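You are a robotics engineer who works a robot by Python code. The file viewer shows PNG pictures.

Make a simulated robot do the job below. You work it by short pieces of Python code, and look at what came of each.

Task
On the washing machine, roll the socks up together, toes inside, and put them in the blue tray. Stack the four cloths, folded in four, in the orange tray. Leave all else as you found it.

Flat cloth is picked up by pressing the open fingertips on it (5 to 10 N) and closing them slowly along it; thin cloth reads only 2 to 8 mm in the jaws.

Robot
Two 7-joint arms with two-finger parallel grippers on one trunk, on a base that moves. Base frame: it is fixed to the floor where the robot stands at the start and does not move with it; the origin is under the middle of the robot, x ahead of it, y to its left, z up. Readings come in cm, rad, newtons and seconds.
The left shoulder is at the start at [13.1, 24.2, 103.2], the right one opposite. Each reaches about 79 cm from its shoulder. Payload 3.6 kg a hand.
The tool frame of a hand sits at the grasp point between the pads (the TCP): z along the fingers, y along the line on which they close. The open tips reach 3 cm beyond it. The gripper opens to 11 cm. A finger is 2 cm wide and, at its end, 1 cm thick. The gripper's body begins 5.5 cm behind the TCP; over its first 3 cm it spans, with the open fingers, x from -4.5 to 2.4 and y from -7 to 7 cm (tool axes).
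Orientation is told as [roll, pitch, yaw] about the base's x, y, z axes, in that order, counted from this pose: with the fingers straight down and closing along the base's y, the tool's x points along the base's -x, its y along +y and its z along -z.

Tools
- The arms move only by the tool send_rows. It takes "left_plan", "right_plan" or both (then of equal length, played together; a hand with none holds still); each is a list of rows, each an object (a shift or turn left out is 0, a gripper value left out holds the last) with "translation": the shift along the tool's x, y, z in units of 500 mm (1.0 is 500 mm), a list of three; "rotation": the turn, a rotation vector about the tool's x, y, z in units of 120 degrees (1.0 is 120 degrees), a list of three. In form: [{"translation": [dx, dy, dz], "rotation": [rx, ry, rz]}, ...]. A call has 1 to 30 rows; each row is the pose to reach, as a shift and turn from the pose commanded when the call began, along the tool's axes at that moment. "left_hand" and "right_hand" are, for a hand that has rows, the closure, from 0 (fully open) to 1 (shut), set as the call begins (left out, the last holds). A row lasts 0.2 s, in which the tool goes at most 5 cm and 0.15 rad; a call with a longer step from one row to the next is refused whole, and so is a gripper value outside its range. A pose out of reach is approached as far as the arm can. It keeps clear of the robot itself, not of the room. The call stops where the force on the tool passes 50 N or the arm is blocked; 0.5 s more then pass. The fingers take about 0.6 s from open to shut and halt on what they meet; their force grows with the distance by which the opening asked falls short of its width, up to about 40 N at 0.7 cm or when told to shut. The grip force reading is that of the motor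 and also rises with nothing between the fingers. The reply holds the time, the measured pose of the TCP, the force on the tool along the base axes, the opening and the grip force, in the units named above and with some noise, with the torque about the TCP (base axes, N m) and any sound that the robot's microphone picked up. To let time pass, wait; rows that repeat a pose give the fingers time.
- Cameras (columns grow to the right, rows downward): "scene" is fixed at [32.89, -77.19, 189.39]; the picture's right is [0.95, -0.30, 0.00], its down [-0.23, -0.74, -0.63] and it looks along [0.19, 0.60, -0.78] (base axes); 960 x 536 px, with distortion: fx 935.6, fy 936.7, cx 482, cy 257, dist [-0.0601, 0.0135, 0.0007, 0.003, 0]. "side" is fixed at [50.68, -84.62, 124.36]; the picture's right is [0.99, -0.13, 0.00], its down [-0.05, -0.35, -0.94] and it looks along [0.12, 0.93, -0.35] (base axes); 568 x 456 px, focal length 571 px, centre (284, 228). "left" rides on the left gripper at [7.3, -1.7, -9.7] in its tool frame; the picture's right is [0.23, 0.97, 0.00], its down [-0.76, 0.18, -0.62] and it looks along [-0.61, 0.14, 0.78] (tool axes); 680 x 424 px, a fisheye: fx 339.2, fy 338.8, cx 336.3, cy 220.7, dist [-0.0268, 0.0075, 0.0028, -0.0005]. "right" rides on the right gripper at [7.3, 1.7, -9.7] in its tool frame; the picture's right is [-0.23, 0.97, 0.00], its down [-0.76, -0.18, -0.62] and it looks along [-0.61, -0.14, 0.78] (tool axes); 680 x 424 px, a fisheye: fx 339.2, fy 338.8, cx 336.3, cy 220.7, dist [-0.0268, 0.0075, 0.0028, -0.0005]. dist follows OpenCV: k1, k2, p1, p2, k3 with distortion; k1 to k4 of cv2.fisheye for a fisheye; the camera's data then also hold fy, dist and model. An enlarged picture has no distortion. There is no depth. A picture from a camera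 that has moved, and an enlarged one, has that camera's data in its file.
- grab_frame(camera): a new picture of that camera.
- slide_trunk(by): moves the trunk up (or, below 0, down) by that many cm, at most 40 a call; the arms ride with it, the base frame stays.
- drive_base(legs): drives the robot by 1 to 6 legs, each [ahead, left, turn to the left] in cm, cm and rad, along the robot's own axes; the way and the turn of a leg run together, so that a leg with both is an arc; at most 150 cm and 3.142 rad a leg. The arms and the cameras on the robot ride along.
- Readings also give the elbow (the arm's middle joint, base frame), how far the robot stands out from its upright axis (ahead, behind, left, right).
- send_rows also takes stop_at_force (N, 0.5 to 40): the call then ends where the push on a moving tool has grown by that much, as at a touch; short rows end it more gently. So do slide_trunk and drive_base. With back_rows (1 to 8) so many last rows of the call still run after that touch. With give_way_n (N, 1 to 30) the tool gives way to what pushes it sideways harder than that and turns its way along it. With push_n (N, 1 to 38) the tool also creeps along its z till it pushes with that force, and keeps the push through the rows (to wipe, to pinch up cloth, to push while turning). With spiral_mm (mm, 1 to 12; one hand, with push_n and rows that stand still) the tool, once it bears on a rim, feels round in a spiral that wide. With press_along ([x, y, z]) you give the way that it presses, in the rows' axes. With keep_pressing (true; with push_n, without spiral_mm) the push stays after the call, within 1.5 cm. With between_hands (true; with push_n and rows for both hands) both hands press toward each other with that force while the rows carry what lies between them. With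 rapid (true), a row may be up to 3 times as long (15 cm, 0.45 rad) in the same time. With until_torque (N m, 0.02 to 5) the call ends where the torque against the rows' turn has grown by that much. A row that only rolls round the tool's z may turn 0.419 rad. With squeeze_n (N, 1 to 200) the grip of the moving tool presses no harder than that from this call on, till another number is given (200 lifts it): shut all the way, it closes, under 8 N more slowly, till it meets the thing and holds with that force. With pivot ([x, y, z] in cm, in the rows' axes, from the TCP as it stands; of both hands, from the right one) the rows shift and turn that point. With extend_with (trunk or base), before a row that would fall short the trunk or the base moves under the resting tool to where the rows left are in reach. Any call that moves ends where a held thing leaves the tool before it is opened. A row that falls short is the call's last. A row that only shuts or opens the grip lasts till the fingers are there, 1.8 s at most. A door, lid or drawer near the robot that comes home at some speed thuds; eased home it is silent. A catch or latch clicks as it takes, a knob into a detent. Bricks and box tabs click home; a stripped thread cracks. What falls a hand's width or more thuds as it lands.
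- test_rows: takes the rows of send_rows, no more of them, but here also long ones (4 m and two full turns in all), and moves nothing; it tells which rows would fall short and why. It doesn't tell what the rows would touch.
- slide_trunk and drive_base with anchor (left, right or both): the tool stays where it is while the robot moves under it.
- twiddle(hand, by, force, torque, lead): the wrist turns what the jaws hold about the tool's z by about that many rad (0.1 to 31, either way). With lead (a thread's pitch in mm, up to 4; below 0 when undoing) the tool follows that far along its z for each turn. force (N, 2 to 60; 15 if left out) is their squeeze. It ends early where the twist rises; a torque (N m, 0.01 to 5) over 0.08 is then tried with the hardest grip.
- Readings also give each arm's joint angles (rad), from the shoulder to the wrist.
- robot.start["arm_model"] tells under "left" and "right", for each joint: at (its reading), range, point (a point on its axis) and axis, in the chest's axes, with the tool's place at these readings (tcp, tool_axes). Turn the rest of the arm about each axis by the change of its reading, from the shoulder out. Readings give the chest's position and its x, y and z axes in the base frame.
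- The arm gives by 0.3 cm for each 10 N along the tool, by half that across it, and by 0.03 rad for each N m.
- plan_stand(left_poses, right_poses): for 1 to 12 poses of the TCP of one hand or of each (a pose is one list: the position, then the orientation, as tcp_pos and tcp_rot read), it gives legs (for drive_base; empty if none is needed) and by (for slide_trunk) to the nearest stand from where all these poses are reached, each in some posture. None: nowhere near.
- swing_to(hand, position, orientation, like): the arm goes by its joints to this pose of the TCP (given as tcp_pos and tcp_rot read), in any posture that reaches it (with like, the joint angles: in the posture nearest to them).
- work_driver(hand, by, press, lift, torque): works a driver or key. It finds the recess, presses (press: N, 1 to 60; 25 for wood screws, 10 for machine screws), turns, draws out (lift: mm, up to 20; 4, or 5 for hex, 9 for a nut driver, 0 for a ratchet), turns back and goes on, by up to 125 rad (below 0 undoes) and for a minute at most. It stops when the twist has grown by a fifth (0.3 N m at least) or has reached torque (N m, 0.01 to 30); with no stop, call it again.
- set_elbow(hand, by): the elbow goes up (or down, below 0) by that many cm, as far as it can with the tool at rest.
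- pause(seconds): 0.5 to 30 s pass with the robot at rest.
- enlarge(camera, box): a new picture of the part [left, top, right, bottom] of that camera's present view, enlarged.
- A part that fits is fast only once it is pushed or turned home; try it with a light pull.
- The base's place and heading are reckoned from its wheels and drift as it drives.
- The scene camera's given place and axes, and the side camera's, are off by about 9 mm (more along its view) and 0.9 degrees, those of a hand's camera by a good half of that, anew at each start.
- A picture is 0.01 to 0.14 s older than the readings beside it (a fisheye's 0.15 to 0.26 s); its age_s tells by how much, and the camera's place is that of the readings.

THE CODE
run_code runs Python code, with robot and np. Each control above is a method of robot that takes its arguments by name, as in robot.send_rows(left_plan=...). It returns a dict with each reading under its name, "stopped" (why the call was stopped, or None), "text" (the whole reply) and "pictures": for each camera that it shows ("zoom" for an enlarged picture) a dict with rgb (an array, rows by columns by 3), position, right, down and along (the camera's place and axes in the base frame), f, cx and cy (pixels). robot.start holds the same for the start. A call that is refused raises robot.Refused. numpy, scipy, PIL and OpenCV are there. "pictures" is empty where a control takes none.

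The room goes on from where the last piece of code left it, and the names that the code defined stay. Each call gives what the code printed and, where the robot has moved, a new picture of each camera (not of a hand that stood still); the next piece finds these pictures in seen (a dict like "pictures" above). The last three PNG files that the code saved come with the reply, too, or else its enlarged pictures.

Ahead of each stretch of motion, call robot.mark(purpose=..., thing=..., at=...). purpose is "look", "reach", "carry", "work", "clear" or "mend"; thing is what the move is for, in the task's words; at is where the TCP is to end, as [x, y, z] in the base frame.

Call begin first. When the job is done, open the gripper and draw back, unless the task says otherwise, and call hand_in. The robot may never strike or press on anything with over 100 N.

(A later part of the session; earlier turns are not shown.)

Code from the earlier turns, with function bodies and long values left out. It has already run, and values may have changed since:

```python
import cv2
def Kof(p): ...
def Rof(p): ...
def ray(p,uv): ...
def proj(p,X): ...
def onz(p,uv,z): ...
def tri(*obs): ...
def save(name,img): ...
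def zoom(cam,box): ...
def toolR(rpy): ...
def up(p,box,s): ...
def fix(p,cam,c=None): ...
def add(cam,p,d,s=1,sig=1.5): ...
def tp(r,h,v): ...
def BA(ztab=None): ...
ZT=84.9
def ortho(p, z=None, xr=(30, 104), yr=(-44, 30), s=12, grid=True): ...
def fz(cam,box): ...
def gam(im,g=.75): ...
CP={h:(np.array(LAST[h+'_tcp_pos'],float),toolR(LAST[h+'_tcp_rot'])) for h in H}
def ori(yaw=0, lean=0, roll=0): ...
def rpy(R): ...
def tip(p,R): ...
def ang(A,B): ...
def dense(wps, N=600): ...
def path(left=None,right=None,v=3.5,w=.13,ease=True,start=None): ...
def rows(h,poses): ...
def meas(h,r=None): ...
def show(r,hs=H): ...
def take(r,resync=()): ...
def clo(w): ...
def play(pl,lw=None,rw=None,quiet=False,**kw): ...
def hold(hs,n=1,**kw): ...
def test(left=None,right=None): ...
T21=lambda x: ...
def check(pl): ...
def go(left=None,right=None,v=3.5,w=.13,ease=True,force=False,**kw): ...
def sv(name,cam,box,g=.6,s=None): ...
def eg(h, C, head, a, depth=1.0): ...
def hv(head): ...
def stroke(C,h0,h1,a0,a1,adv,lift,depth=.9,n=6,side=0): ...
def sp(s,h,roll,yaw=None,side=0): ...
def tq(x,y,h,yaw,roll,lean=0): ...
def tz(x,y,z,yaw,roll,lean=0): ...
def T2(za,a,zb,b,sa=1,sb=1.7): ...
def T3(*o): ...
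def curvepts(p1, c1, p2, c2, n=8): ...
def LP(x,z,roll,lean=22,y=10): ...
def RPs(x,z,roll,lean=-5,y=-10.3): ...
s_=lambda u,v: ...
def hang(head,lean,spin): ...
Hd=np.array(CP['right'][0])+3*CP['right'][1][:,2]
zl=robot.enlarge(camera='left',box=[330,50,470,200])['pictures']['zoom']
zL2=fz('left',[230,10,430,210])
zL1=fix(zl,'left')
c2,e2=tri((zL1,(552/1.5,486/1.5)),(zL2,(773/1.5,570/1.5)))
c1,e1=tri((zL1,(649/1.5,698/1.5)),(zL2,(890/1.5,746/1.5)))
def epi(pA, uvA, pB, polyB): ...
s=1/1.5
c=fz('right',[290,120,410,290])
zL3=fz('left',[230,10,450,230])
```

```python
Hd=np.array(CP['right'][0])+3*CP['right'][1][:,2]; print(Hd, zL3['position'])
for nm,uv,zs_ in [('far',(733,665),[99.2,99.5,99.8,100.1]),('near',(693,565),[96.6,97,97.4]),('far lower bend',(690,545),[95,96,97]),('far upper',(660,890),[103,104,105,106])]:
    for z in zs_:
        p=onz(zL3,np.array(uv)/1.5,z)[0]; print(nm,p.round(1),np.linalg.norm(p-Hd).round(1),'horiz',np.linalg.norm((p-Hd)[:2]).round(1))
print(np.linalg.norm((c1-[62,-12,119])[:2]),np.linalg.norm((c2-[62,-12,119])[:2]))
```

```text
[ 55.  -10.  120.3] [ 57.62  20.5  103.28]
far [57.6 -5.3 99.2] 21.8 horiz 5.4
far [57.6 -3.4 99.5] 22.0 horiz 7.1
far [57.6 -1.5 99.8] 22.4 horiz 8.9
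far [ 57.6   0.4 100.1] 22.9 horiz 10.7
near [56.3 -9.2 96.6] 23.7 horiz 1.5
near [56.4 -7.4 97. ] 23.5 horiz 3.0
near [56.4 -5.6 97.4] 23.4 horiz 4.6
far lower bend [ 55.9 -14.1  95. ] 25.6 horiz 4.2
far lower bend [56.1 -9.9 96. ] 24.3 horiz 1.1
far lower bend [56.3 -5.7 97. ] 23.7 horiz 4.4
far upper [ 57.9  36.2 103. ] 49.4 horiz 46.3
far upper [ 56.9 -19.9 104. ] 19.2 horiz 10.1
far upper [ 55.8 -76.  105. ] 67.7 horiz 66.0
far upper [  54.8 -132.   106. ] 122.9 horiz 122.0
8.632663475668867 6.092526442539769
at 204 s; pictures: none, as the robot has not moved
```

```python
robot.mark(purpose='reach',thing='teal cloth, second corner',at=[57.7,-1.5,101.2])
RL=ori(-94,58,0)
r=go(left=[tip([57.6,1.5,101.3],RL),tip([57.6,-4.0,99.6],RL)],v=2.5,w=.1,lw=2.8)
zL4=fz('left',[260,60,460,260]); save('/tmp/z3.png',gam(cv2.resize(zL4['rgb'],None,fx=1.5,fy=1.5),.7))
c=fz('right',[170,150,330,310]); save('/tmp/z2.png',gam(cv2.resize(c['rgb'],None,fx=1.2,fy=1.2),.7))
```

```text
t 205.9 rows 6 wall 3
  left [ 57.81  -1.43 101.15] rpy [  0. -58. -95.] F [0.5, 0.2, -0.1] w 2.79 g 0.0
at 207 s; pictures: scene, left, side, z3.png, z2.png
```

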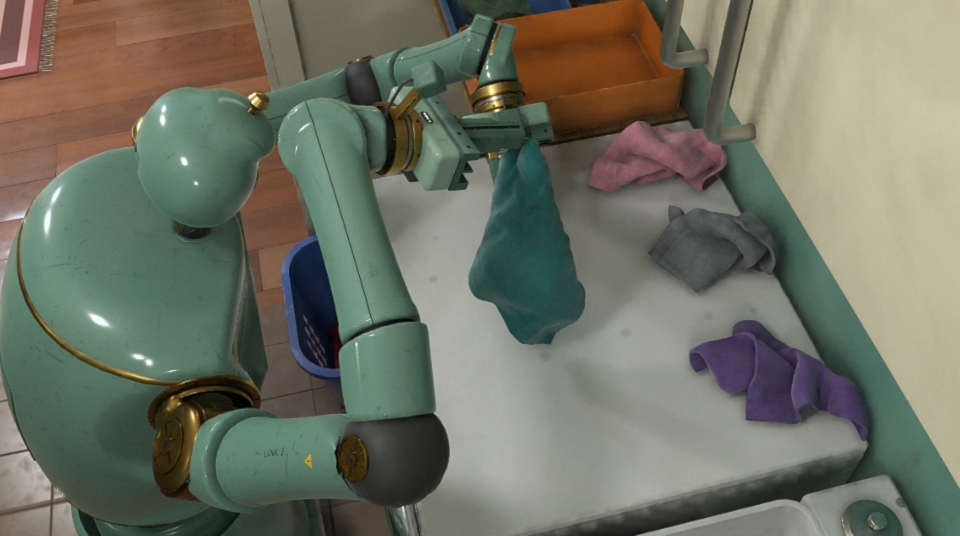

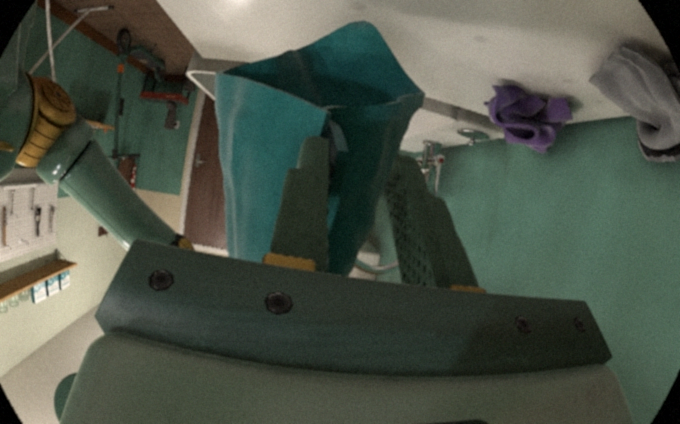

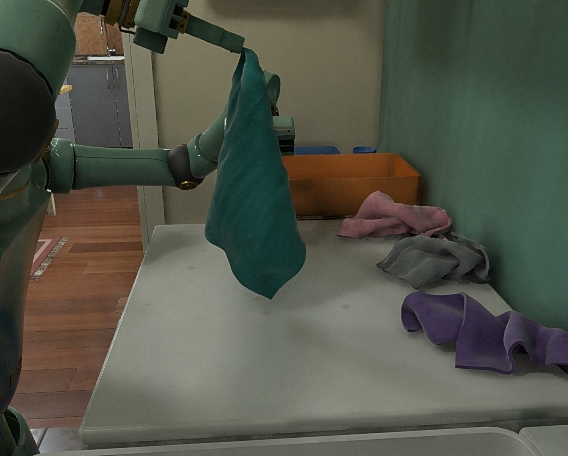

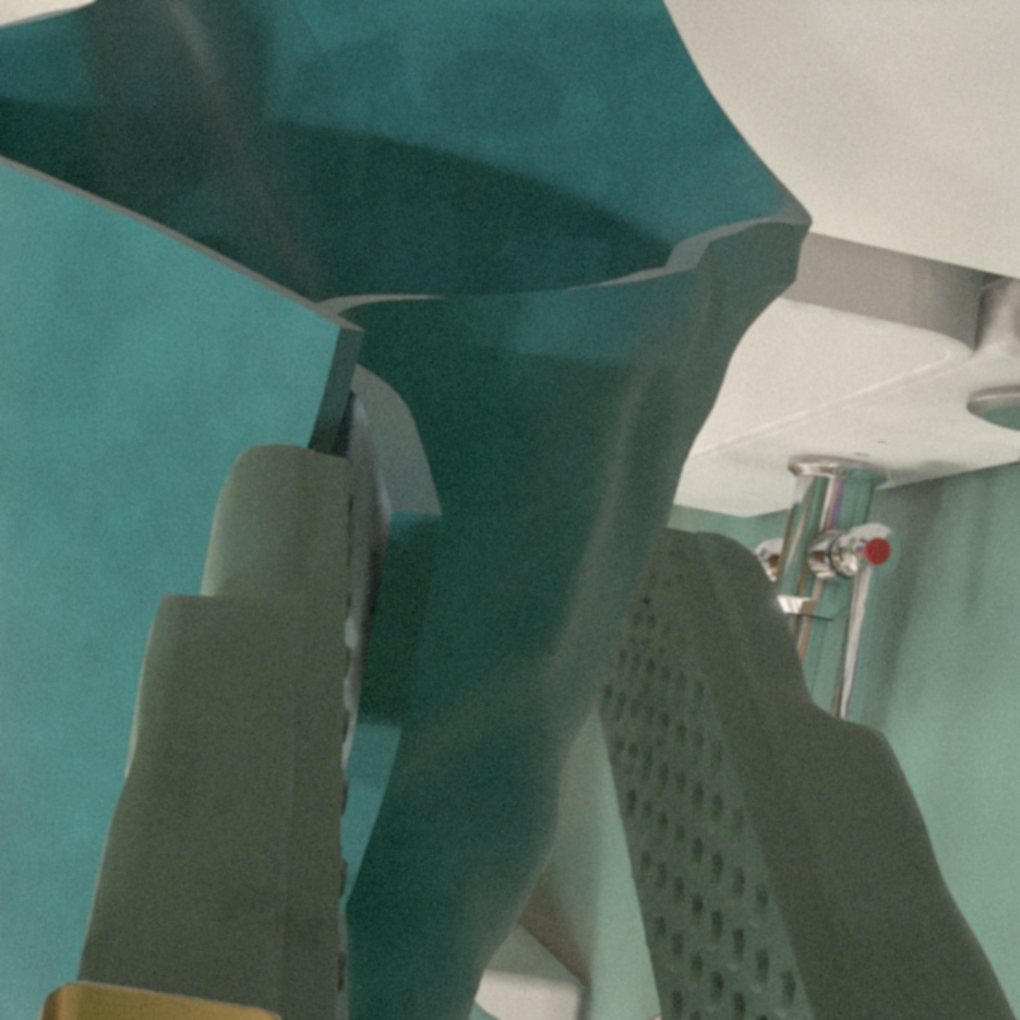

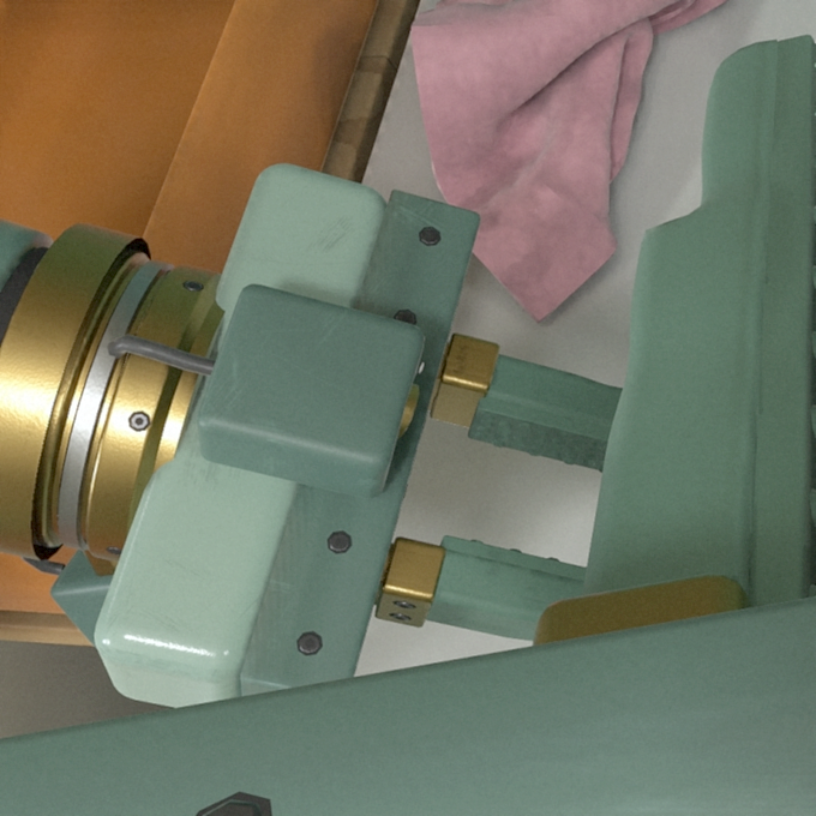

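```python
r=play({'left':[tip([57.3,-4.0,99.5],RL)]*3},lw=0,squeeze_n=25)
zL5=fz('left',[260,60,460,260]); save('/tmp/z3.png',gam(cv2.resize(zL5['rgb'],None,fx=1.2,fy=1.2),.7))
Ls=tip([53,10,111],ori(-90,22,42))
for nm,Rr in [('a',ori(-90,-5,60)),('b',ori(90,5,-60)),('c',hang(30,62,180))]:
    print(nm,check(path(left=[tip([55,5,105],ori(-92,42,20)),Ls],right=[tip([55,-11,112],Rr)])))
```

```text
t 207.9 rows 3 wall 3
  left [ 57.5   -1.39 101.08] rpy [  0. -58. -94.] F [-0.2, 0.0, -0.7] w 0.28 g 39.9
Traceback (most recent call last):
  File "code94", line 5, in <module>
    print(nm,check(path(left=[tip([55,5,105],ori(-92,42,20)),Ls],right=[tip([55,-11,112],Rr)])))
                   ~~~~^^^^^^^^^^^^^^^^^^^^^^^^^^^^^^^^^^^^^^^^^^^^^^^^^^^^^^^^^^^^^^^^^^^^^^^
  File "code8", line 27, in path
    d=dense(wps); c=0
  File "code8", line 17, in dense
    seg=np.array([max(max(np.linalg.norm(np.array(w[i+1][0])-w[i][0])/5,ang(w[i][1],w[i+1][1])/.15) for w in wps.values()) for i in range(n-1)])+1e-3
                  ~~~^^^^^^^^^^^^^^^^^^^^^^^^^^^^^^^^^^^^^^^^^^^^^^^^^^^^^^^^^^^^^^^^^^^^^^^^^^^^^^^^^^^^^^^^^^^^^^^^^^^^^
  File "code8", line 17, in <genexpr>
    seg=np.array([max(max(np.linalg.norm(np.array(w[i+1][0])-w[i][0])/5,ang(w[i][1],w[i+1][1])/.15) for w in wps.values()) for i in range(n-1)])+1e-3
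                                                  ~^^^^^
IndexError: list index out of range
at 208 s; pictures: scene, left, side, z3.png
```

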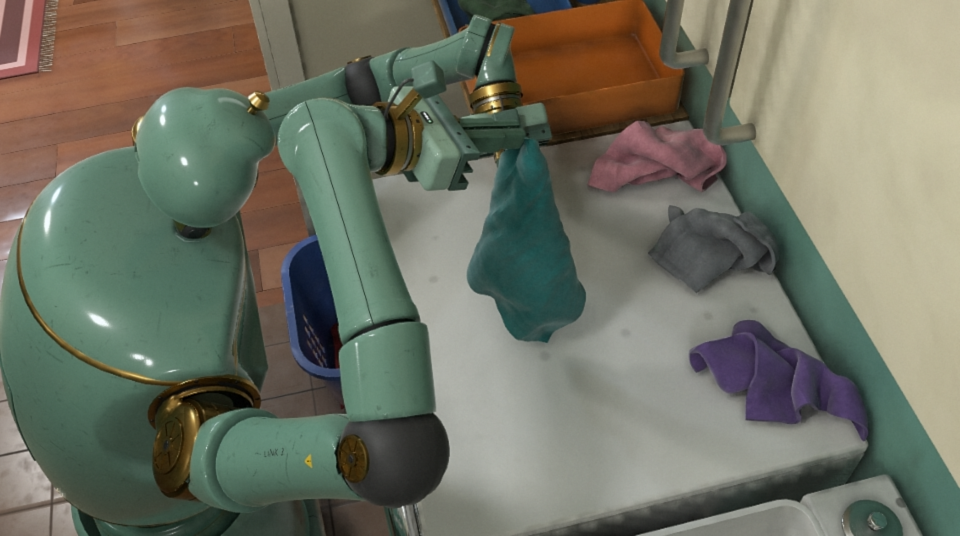

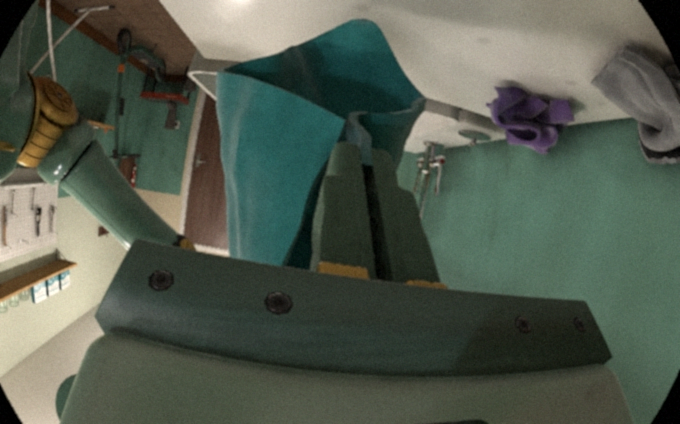

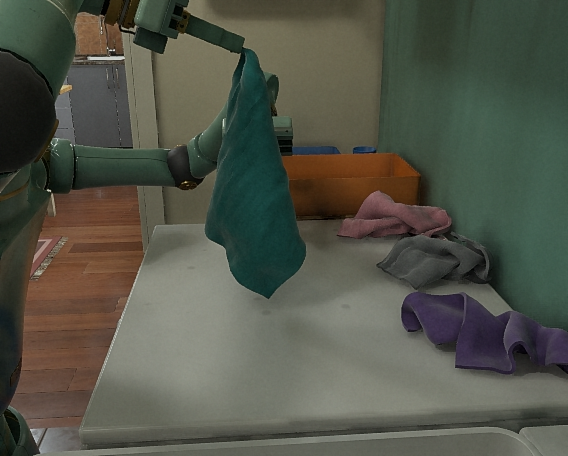

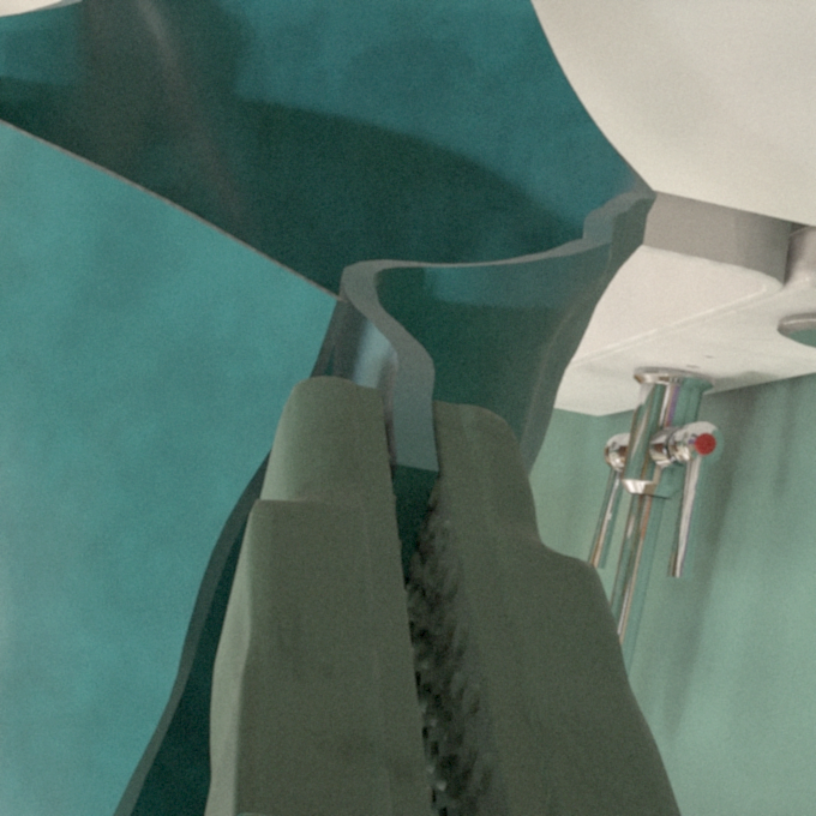

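```python
robot.mark(purpose='work',thing='teal cloth, spread it',at=[51,11.8,113])
Ls=tip([53,11,111],ori(-90,22,42))
r=go(left=[tip([55,5,106],ori(-92,42,20)),Ls],right=[tip([54,-11,117.5],hang(18,63,180)),tip([53,-11.2,112.3],hang(25,58,180))],v=2.5,w=.1)
zd=sv('/tmp/z1.png','side',[130,30,400,330],.6,1.6)
zs=sv('/tmp/z2.png','scene',[380,40,700,360],.7,1)
```

```text
t 211.5 rows 12 wall 8
  left [ 51.1   11.9  113.01] rpy [ 42. -22. -90.] F [0.5, -3.3, -0.4] w 0.28 g 24.5
  right [ 50.86 -12.16 113.9 ] rpy [  -0.   58. -155.] F [1.0, 3.3, 0.5] w 0.28 g 22.5
at 212 s; pictures: scene, right, left, side, z1.png, z2.png
```

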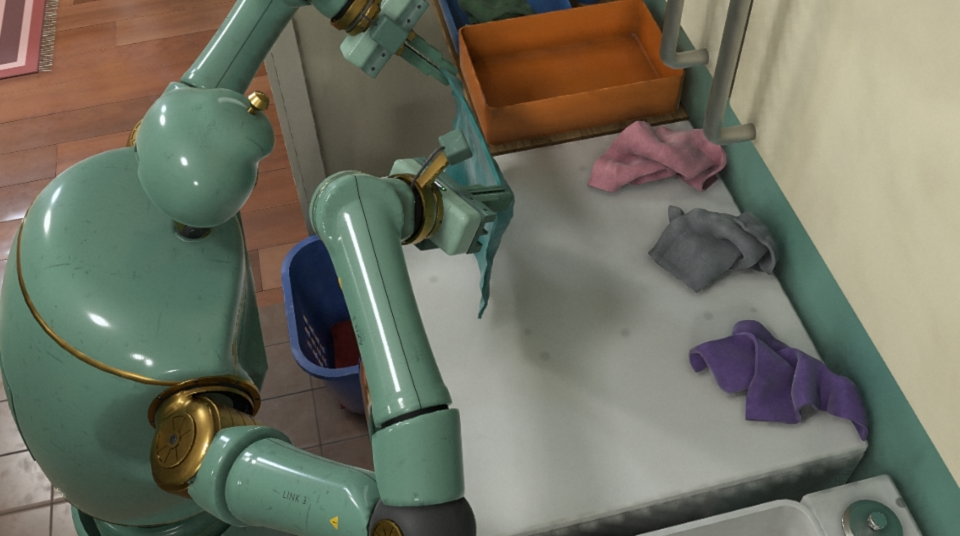

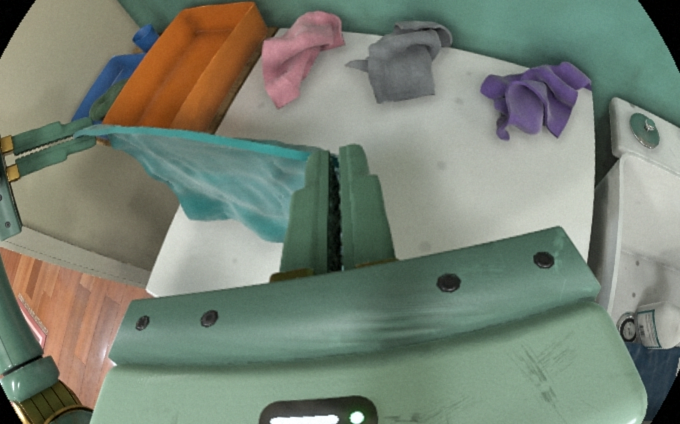

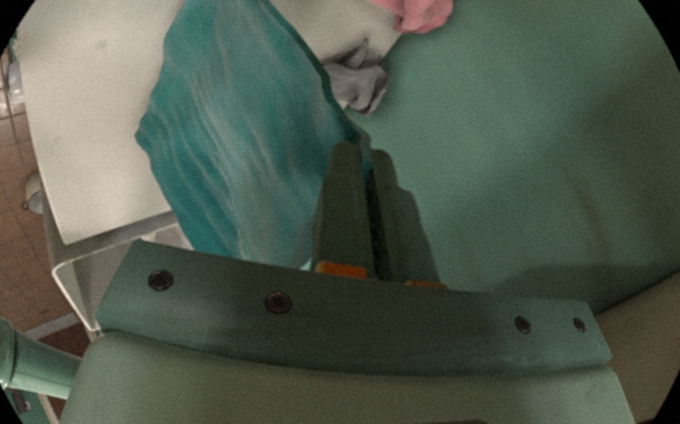

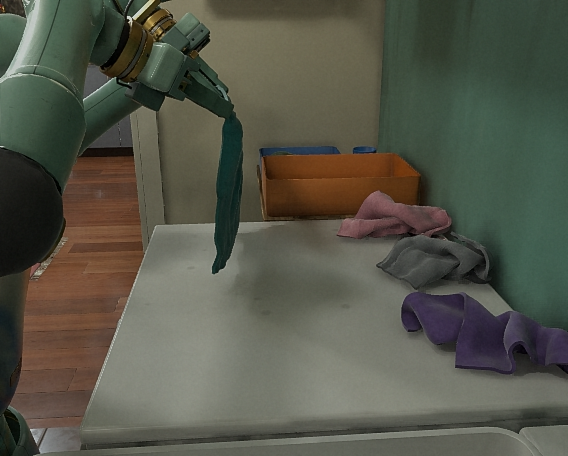

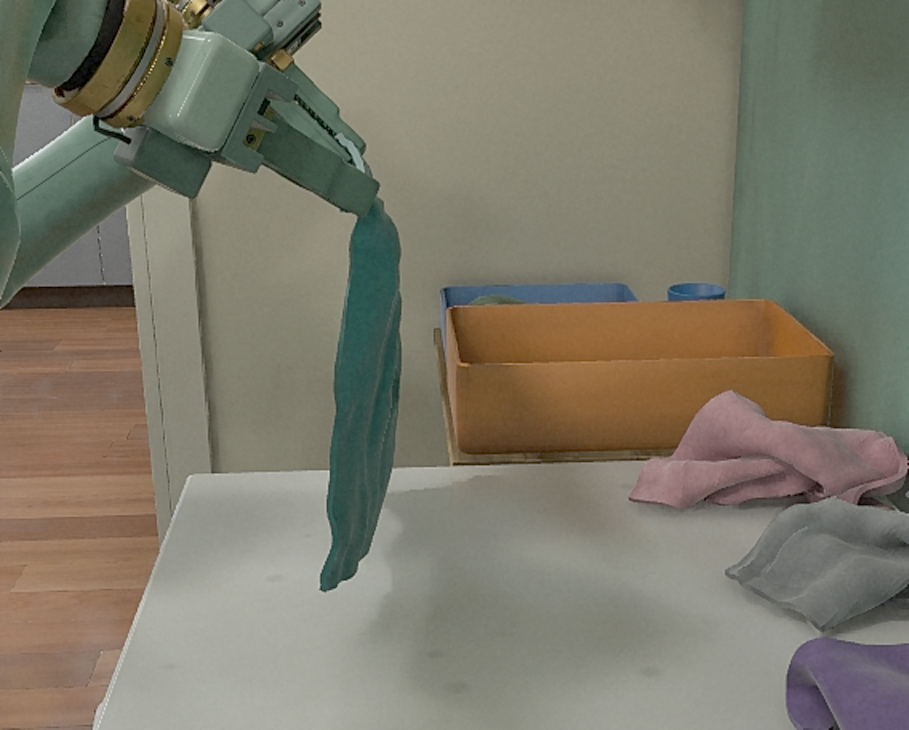

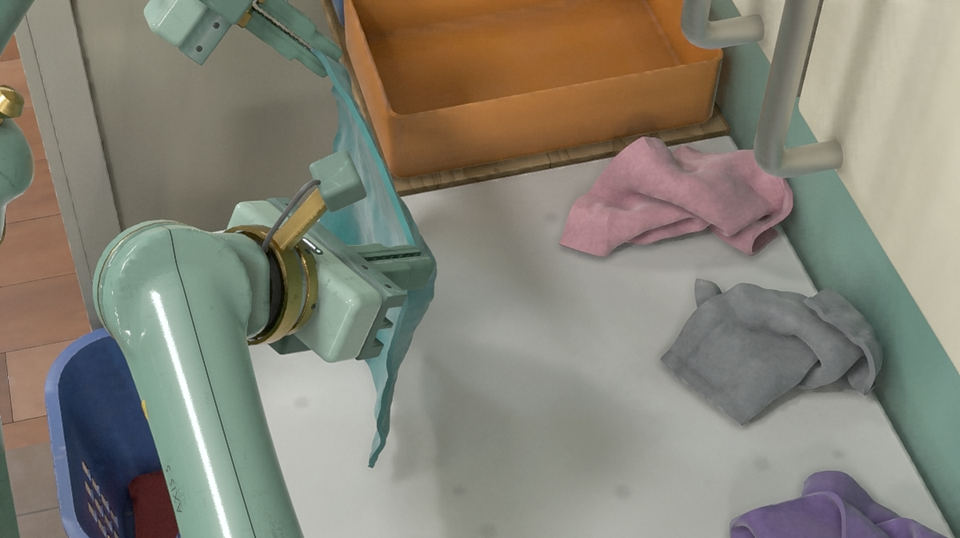

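```python
robot.mark(purpose='work',thing='teal cloth, lay it out for the first fold',at=[69.5,11.6,94])
L=[LP(56,106.5,36,22,10.7),LP(61,100,26,22,10.6),LP(66,94.5,16,21,10.6),LP(70,91.2,8,20,10.6)]
R_=[tip([56,-11,107.7],hang(25,55,180)),tip([61.3,-11,101.3],hang(25,50,180)),tip([66.3,-11,96],hang(22,46,180)),tip([70.5,-11,92.8],hang(20,42,180))]
r=go(left=L,right=R_,v=2.5,w=.1)
zd=sv('/tmp/z1.png','side',[150,130,420,330],.6,1.8)
zs=sv('/tmp/z2.png','scene',[380,120,720,380],.7,1)
save('/tmp/z3.png',gam(ortho(zs,85.1,(40,80),(-22,22),20),.7))
```

```text
t 216.0 rows 12 wall 10
  left [69.68 11.59 93.93] rpy [  8. -20. -90.] F [0.0, -1.6, -0.2] w 0.28 g 24.3
  right [ 68.72 -11.66  94.99] rpy [   0.   42. -160.] F [0.9, 1.0, 0.0] w 0.28 g 22.6
at 216 s; pictures: scene, right, left, side, z1.png, z2.png, z3.png
```

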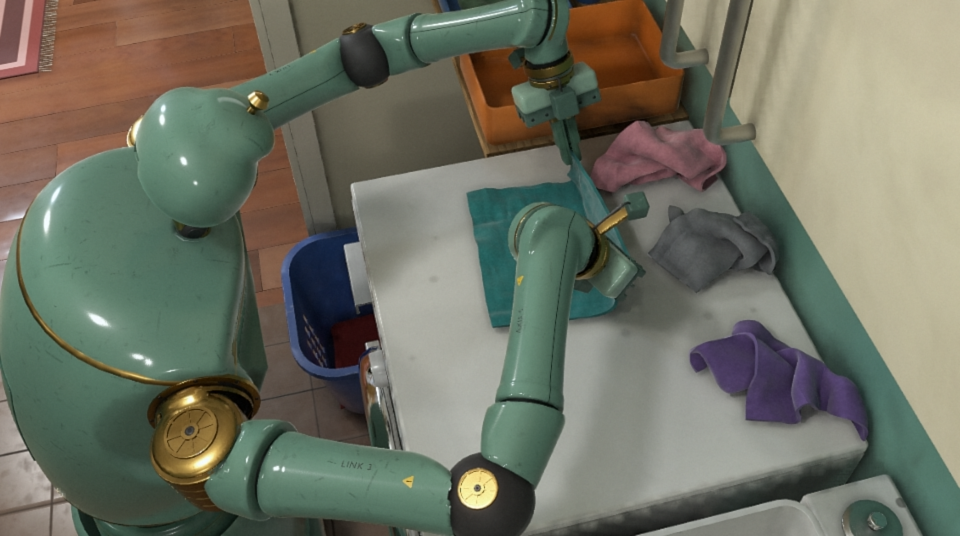

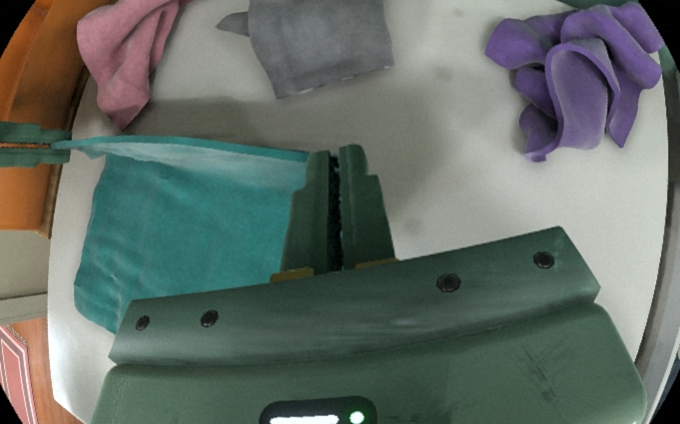

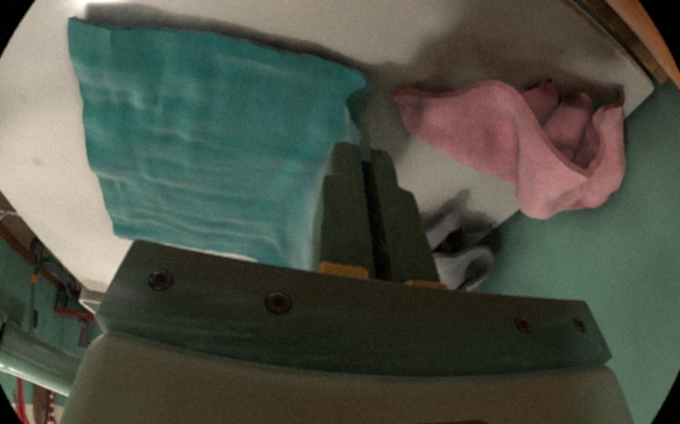

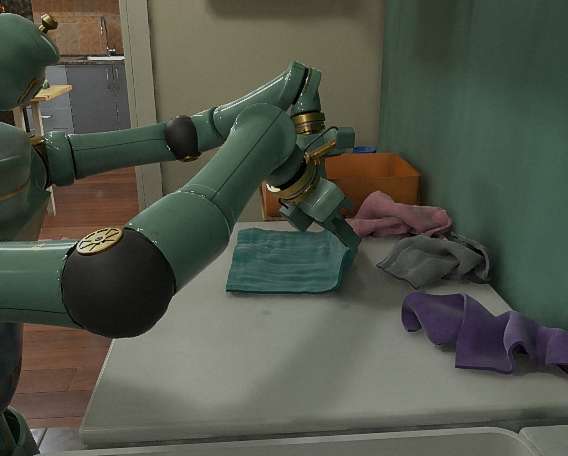

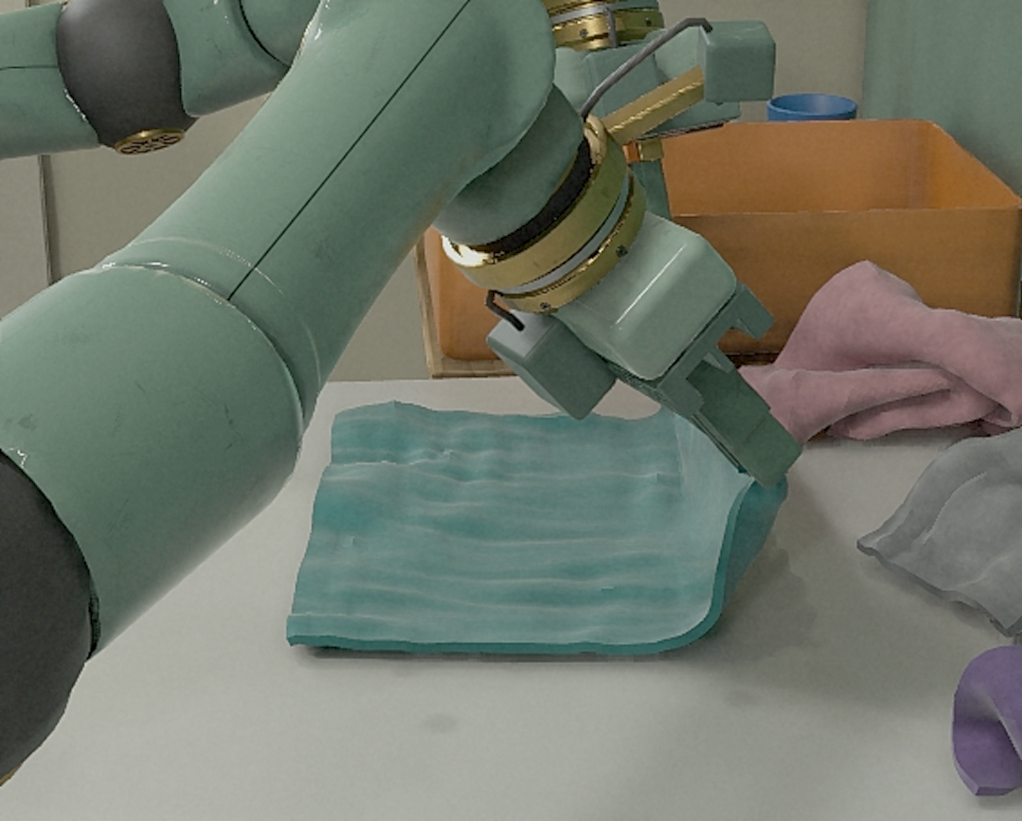

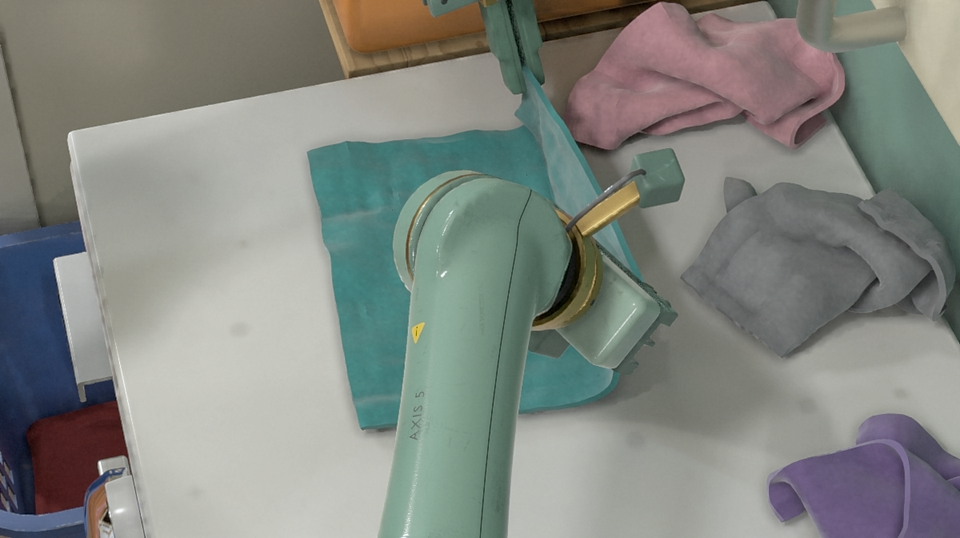

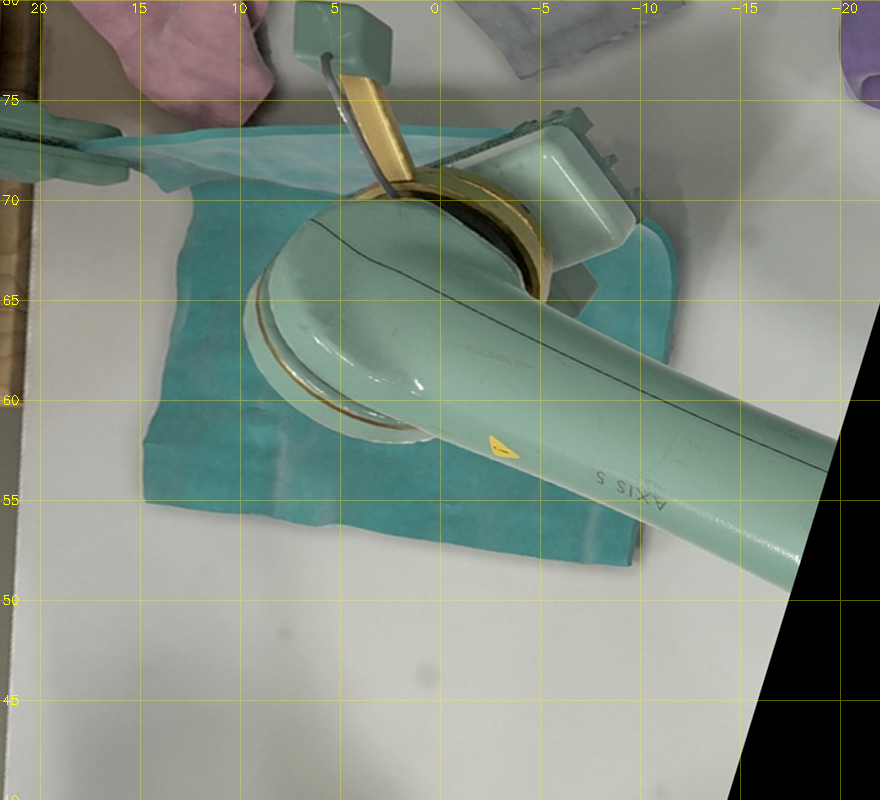

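```python
robot.mark(purpose='work',thing='teal cloth, first fold',at=[55,13.6,89.4])
def foldpts(NL,NR):
    NL=np.array(NL,float);NR=np.array(NR,float); ev=(NL-NR)/np.linalg.norm(NL-NR); eu=np.array([ev[1],-ev[0]]); a=np.degrees(np.arctan2(eu[1],eu[0]))
    fl=lambda u,v,h: [*(NL+u*eu-v*ev),ZT+h]; fr=lambda u,v,h: [*(NR+u*eu+v*ev),ZT+h]
    return fl,fr,a
fl,fr,a=foldpts((54.9,14.7),(51.7,-9.6)); print(a)
L=[tip(fl(12.4,1.7,9.4),ori(-90+a*.6,17,18)),tip(fl(6.2,1.5,6.8),ori(-90+a,13,30)),tip(fl(1.9,1.4,2.1),ori(-90+a,10,37))]
R_=[tip(fr(12.6,1.1,10.6),hang(27,42,180)),tip(fr(5.5,1.2,7.6),hang(34,42,180)),tip(fr(1.0,1.2,2.2),hang(40,42,180))]
for l,rr in zip(L,R_): print(np.linalg.norm((l[0]+3*l[1][:,2])-(rr[0]+3*rr[1][:,2])).round(2))
r=go(left=L,right=R_,v=2.2,w=.1)
zd=sv('/tmp/z1.png','side',[180,170,380,330],.6,1.8)
zs=sv('/tmp/z2.png','scene',[400,140,680,360],.7,1)
save('/tmp/z3.png',gam(ortho(zs,85.3,(44,76),(-20,22),22),.7))
```

```text
-7.501956828498922
21.74
21.84
21.93
t 218.6 rows 11 wall 10
  left [54.9  13.68 89.39] rpy [ 37. -10. -98.] F [-0.2, -1.1, -0.3] w 0.28 g 24.5
  right [51.33 -9.89 89.38] rpy [   0.   42. -140.] F [1.5, 1.8, 2.5] w 0.28 g 22.7
at 219 s; pictures: scene, right, left, side, z1.png, z2.png, z3.png
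```

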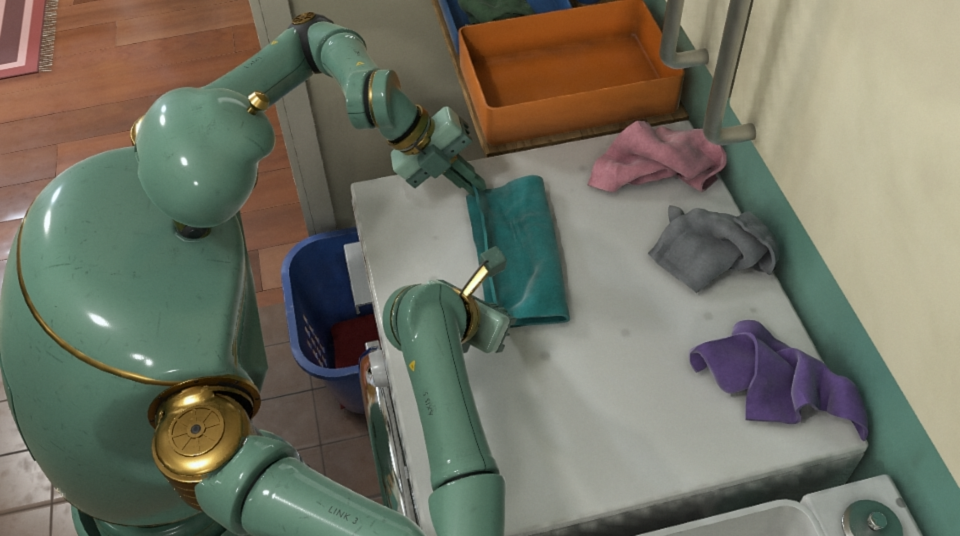

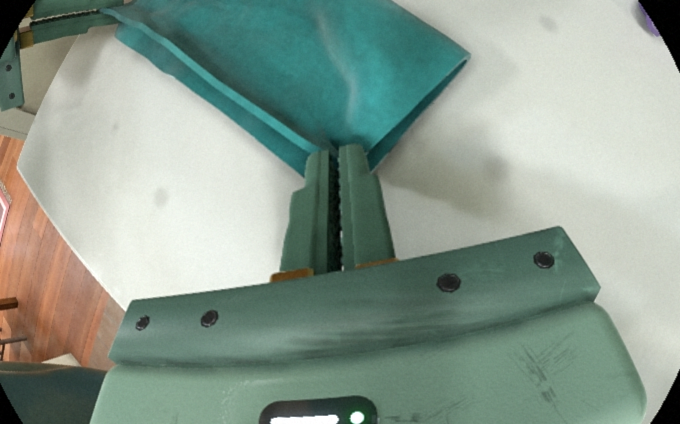

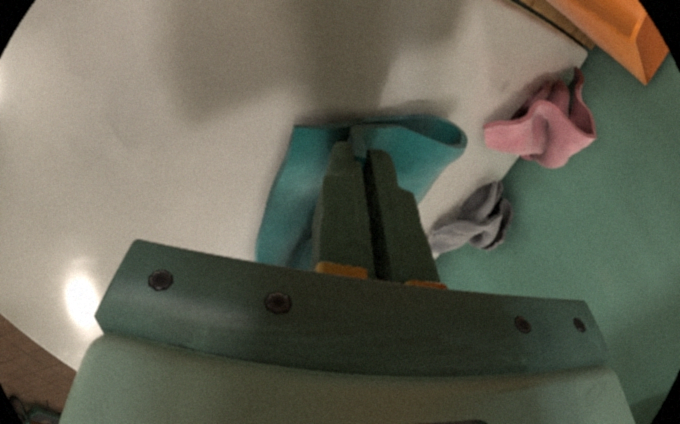

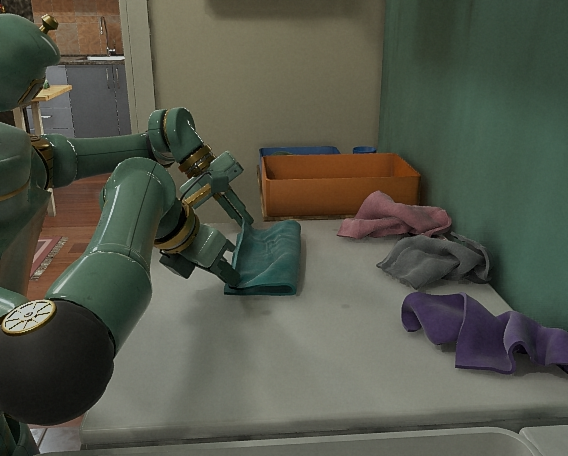

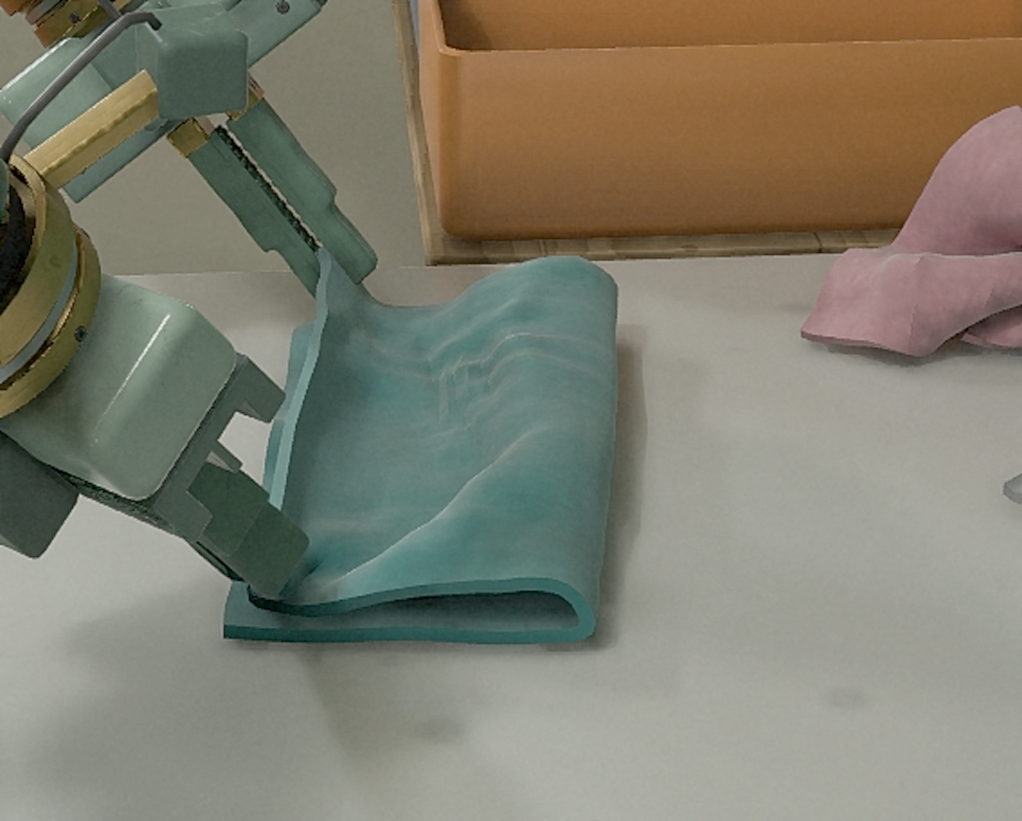

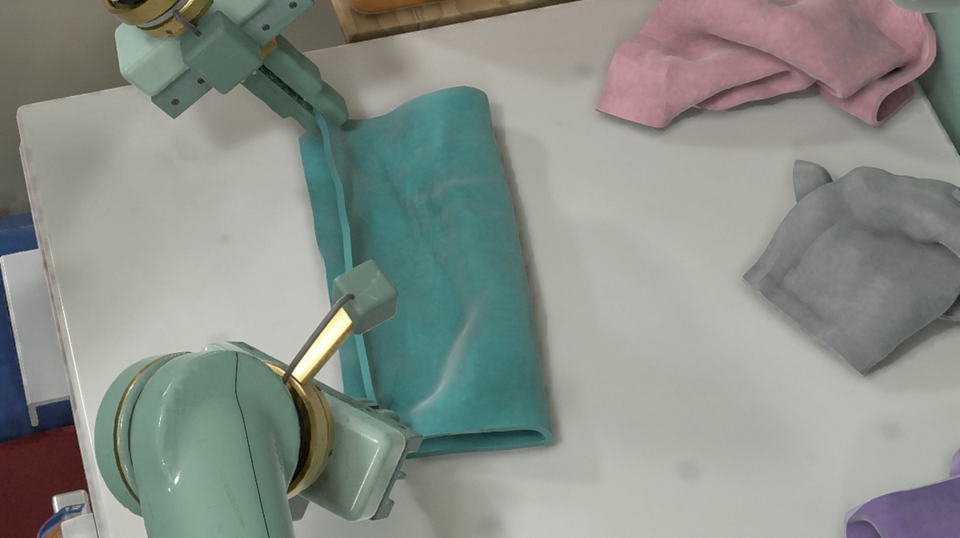

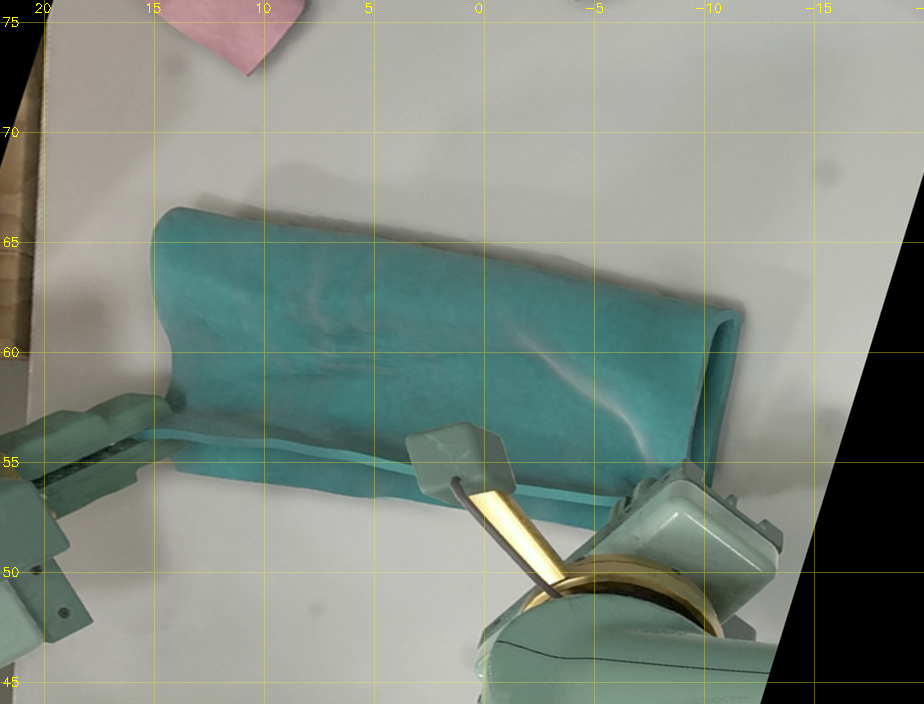

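```python
robot.mark(purpose='clear',thing='teal cloth',at=[51.5,15,94])
Lp=tip(fl(1.5,1.4,2.3),ori(-90+a,10,37)); Rp=tip(fr(0.5,1.1,2.5),hang(40,42,180))
play({'left':[Lp],'right':[Rp]},quiet=True)
play({'left':[Lp]*2,'right':[Rp]*2},lw=2.6,rw=4,squeeze_n=200)
back=lambda P,d,up=0:(P[0]-d*P[1][:,2]+[0,0,up],P[1])
r=go(left=[back(Lp,4.5,.5)],right=[back(Rp,4.5,.5)],v=2.5,lw=4.5)
zd=sv('/tmp/z1.png','side',[180,170,380,330],.6,1.8)
zs=sv('/tmp/z2.png','scene',[400,140,680,360],.7,1)
save('/tmp/z3.png',gam(ortho(zs,85.5,(44,76),(-20,22),22),.7))
```

```text
t 220.0 rows 2 wall 2
  left [54.57 13.81 89.52] rpy [ 37. -10. -98.] F [0.0, 0.7, -0.2] w 2.6 g 0.0
  right [50.81 -9.95 89.64] rpy [   0.   42. -140.] F [0.8, -0.2, 0.4] w 4.0 g 0.0
t 221.1 rows 3 wall 2
  left [51.99 14.8  93.59] rpy [ 37. -10. -98.] F [-0.2, 0.5, 0.1] w 4.5 g 0.1
  right [ 48.52 -11.84  93.5 ] rpy [   0.   42. -140.] F [0.8, -0.3, 0.4] w 4.0 g 0.2
at 221 s; pictures: scene, right, left, side, z1.png, z2.png, z3.png
```

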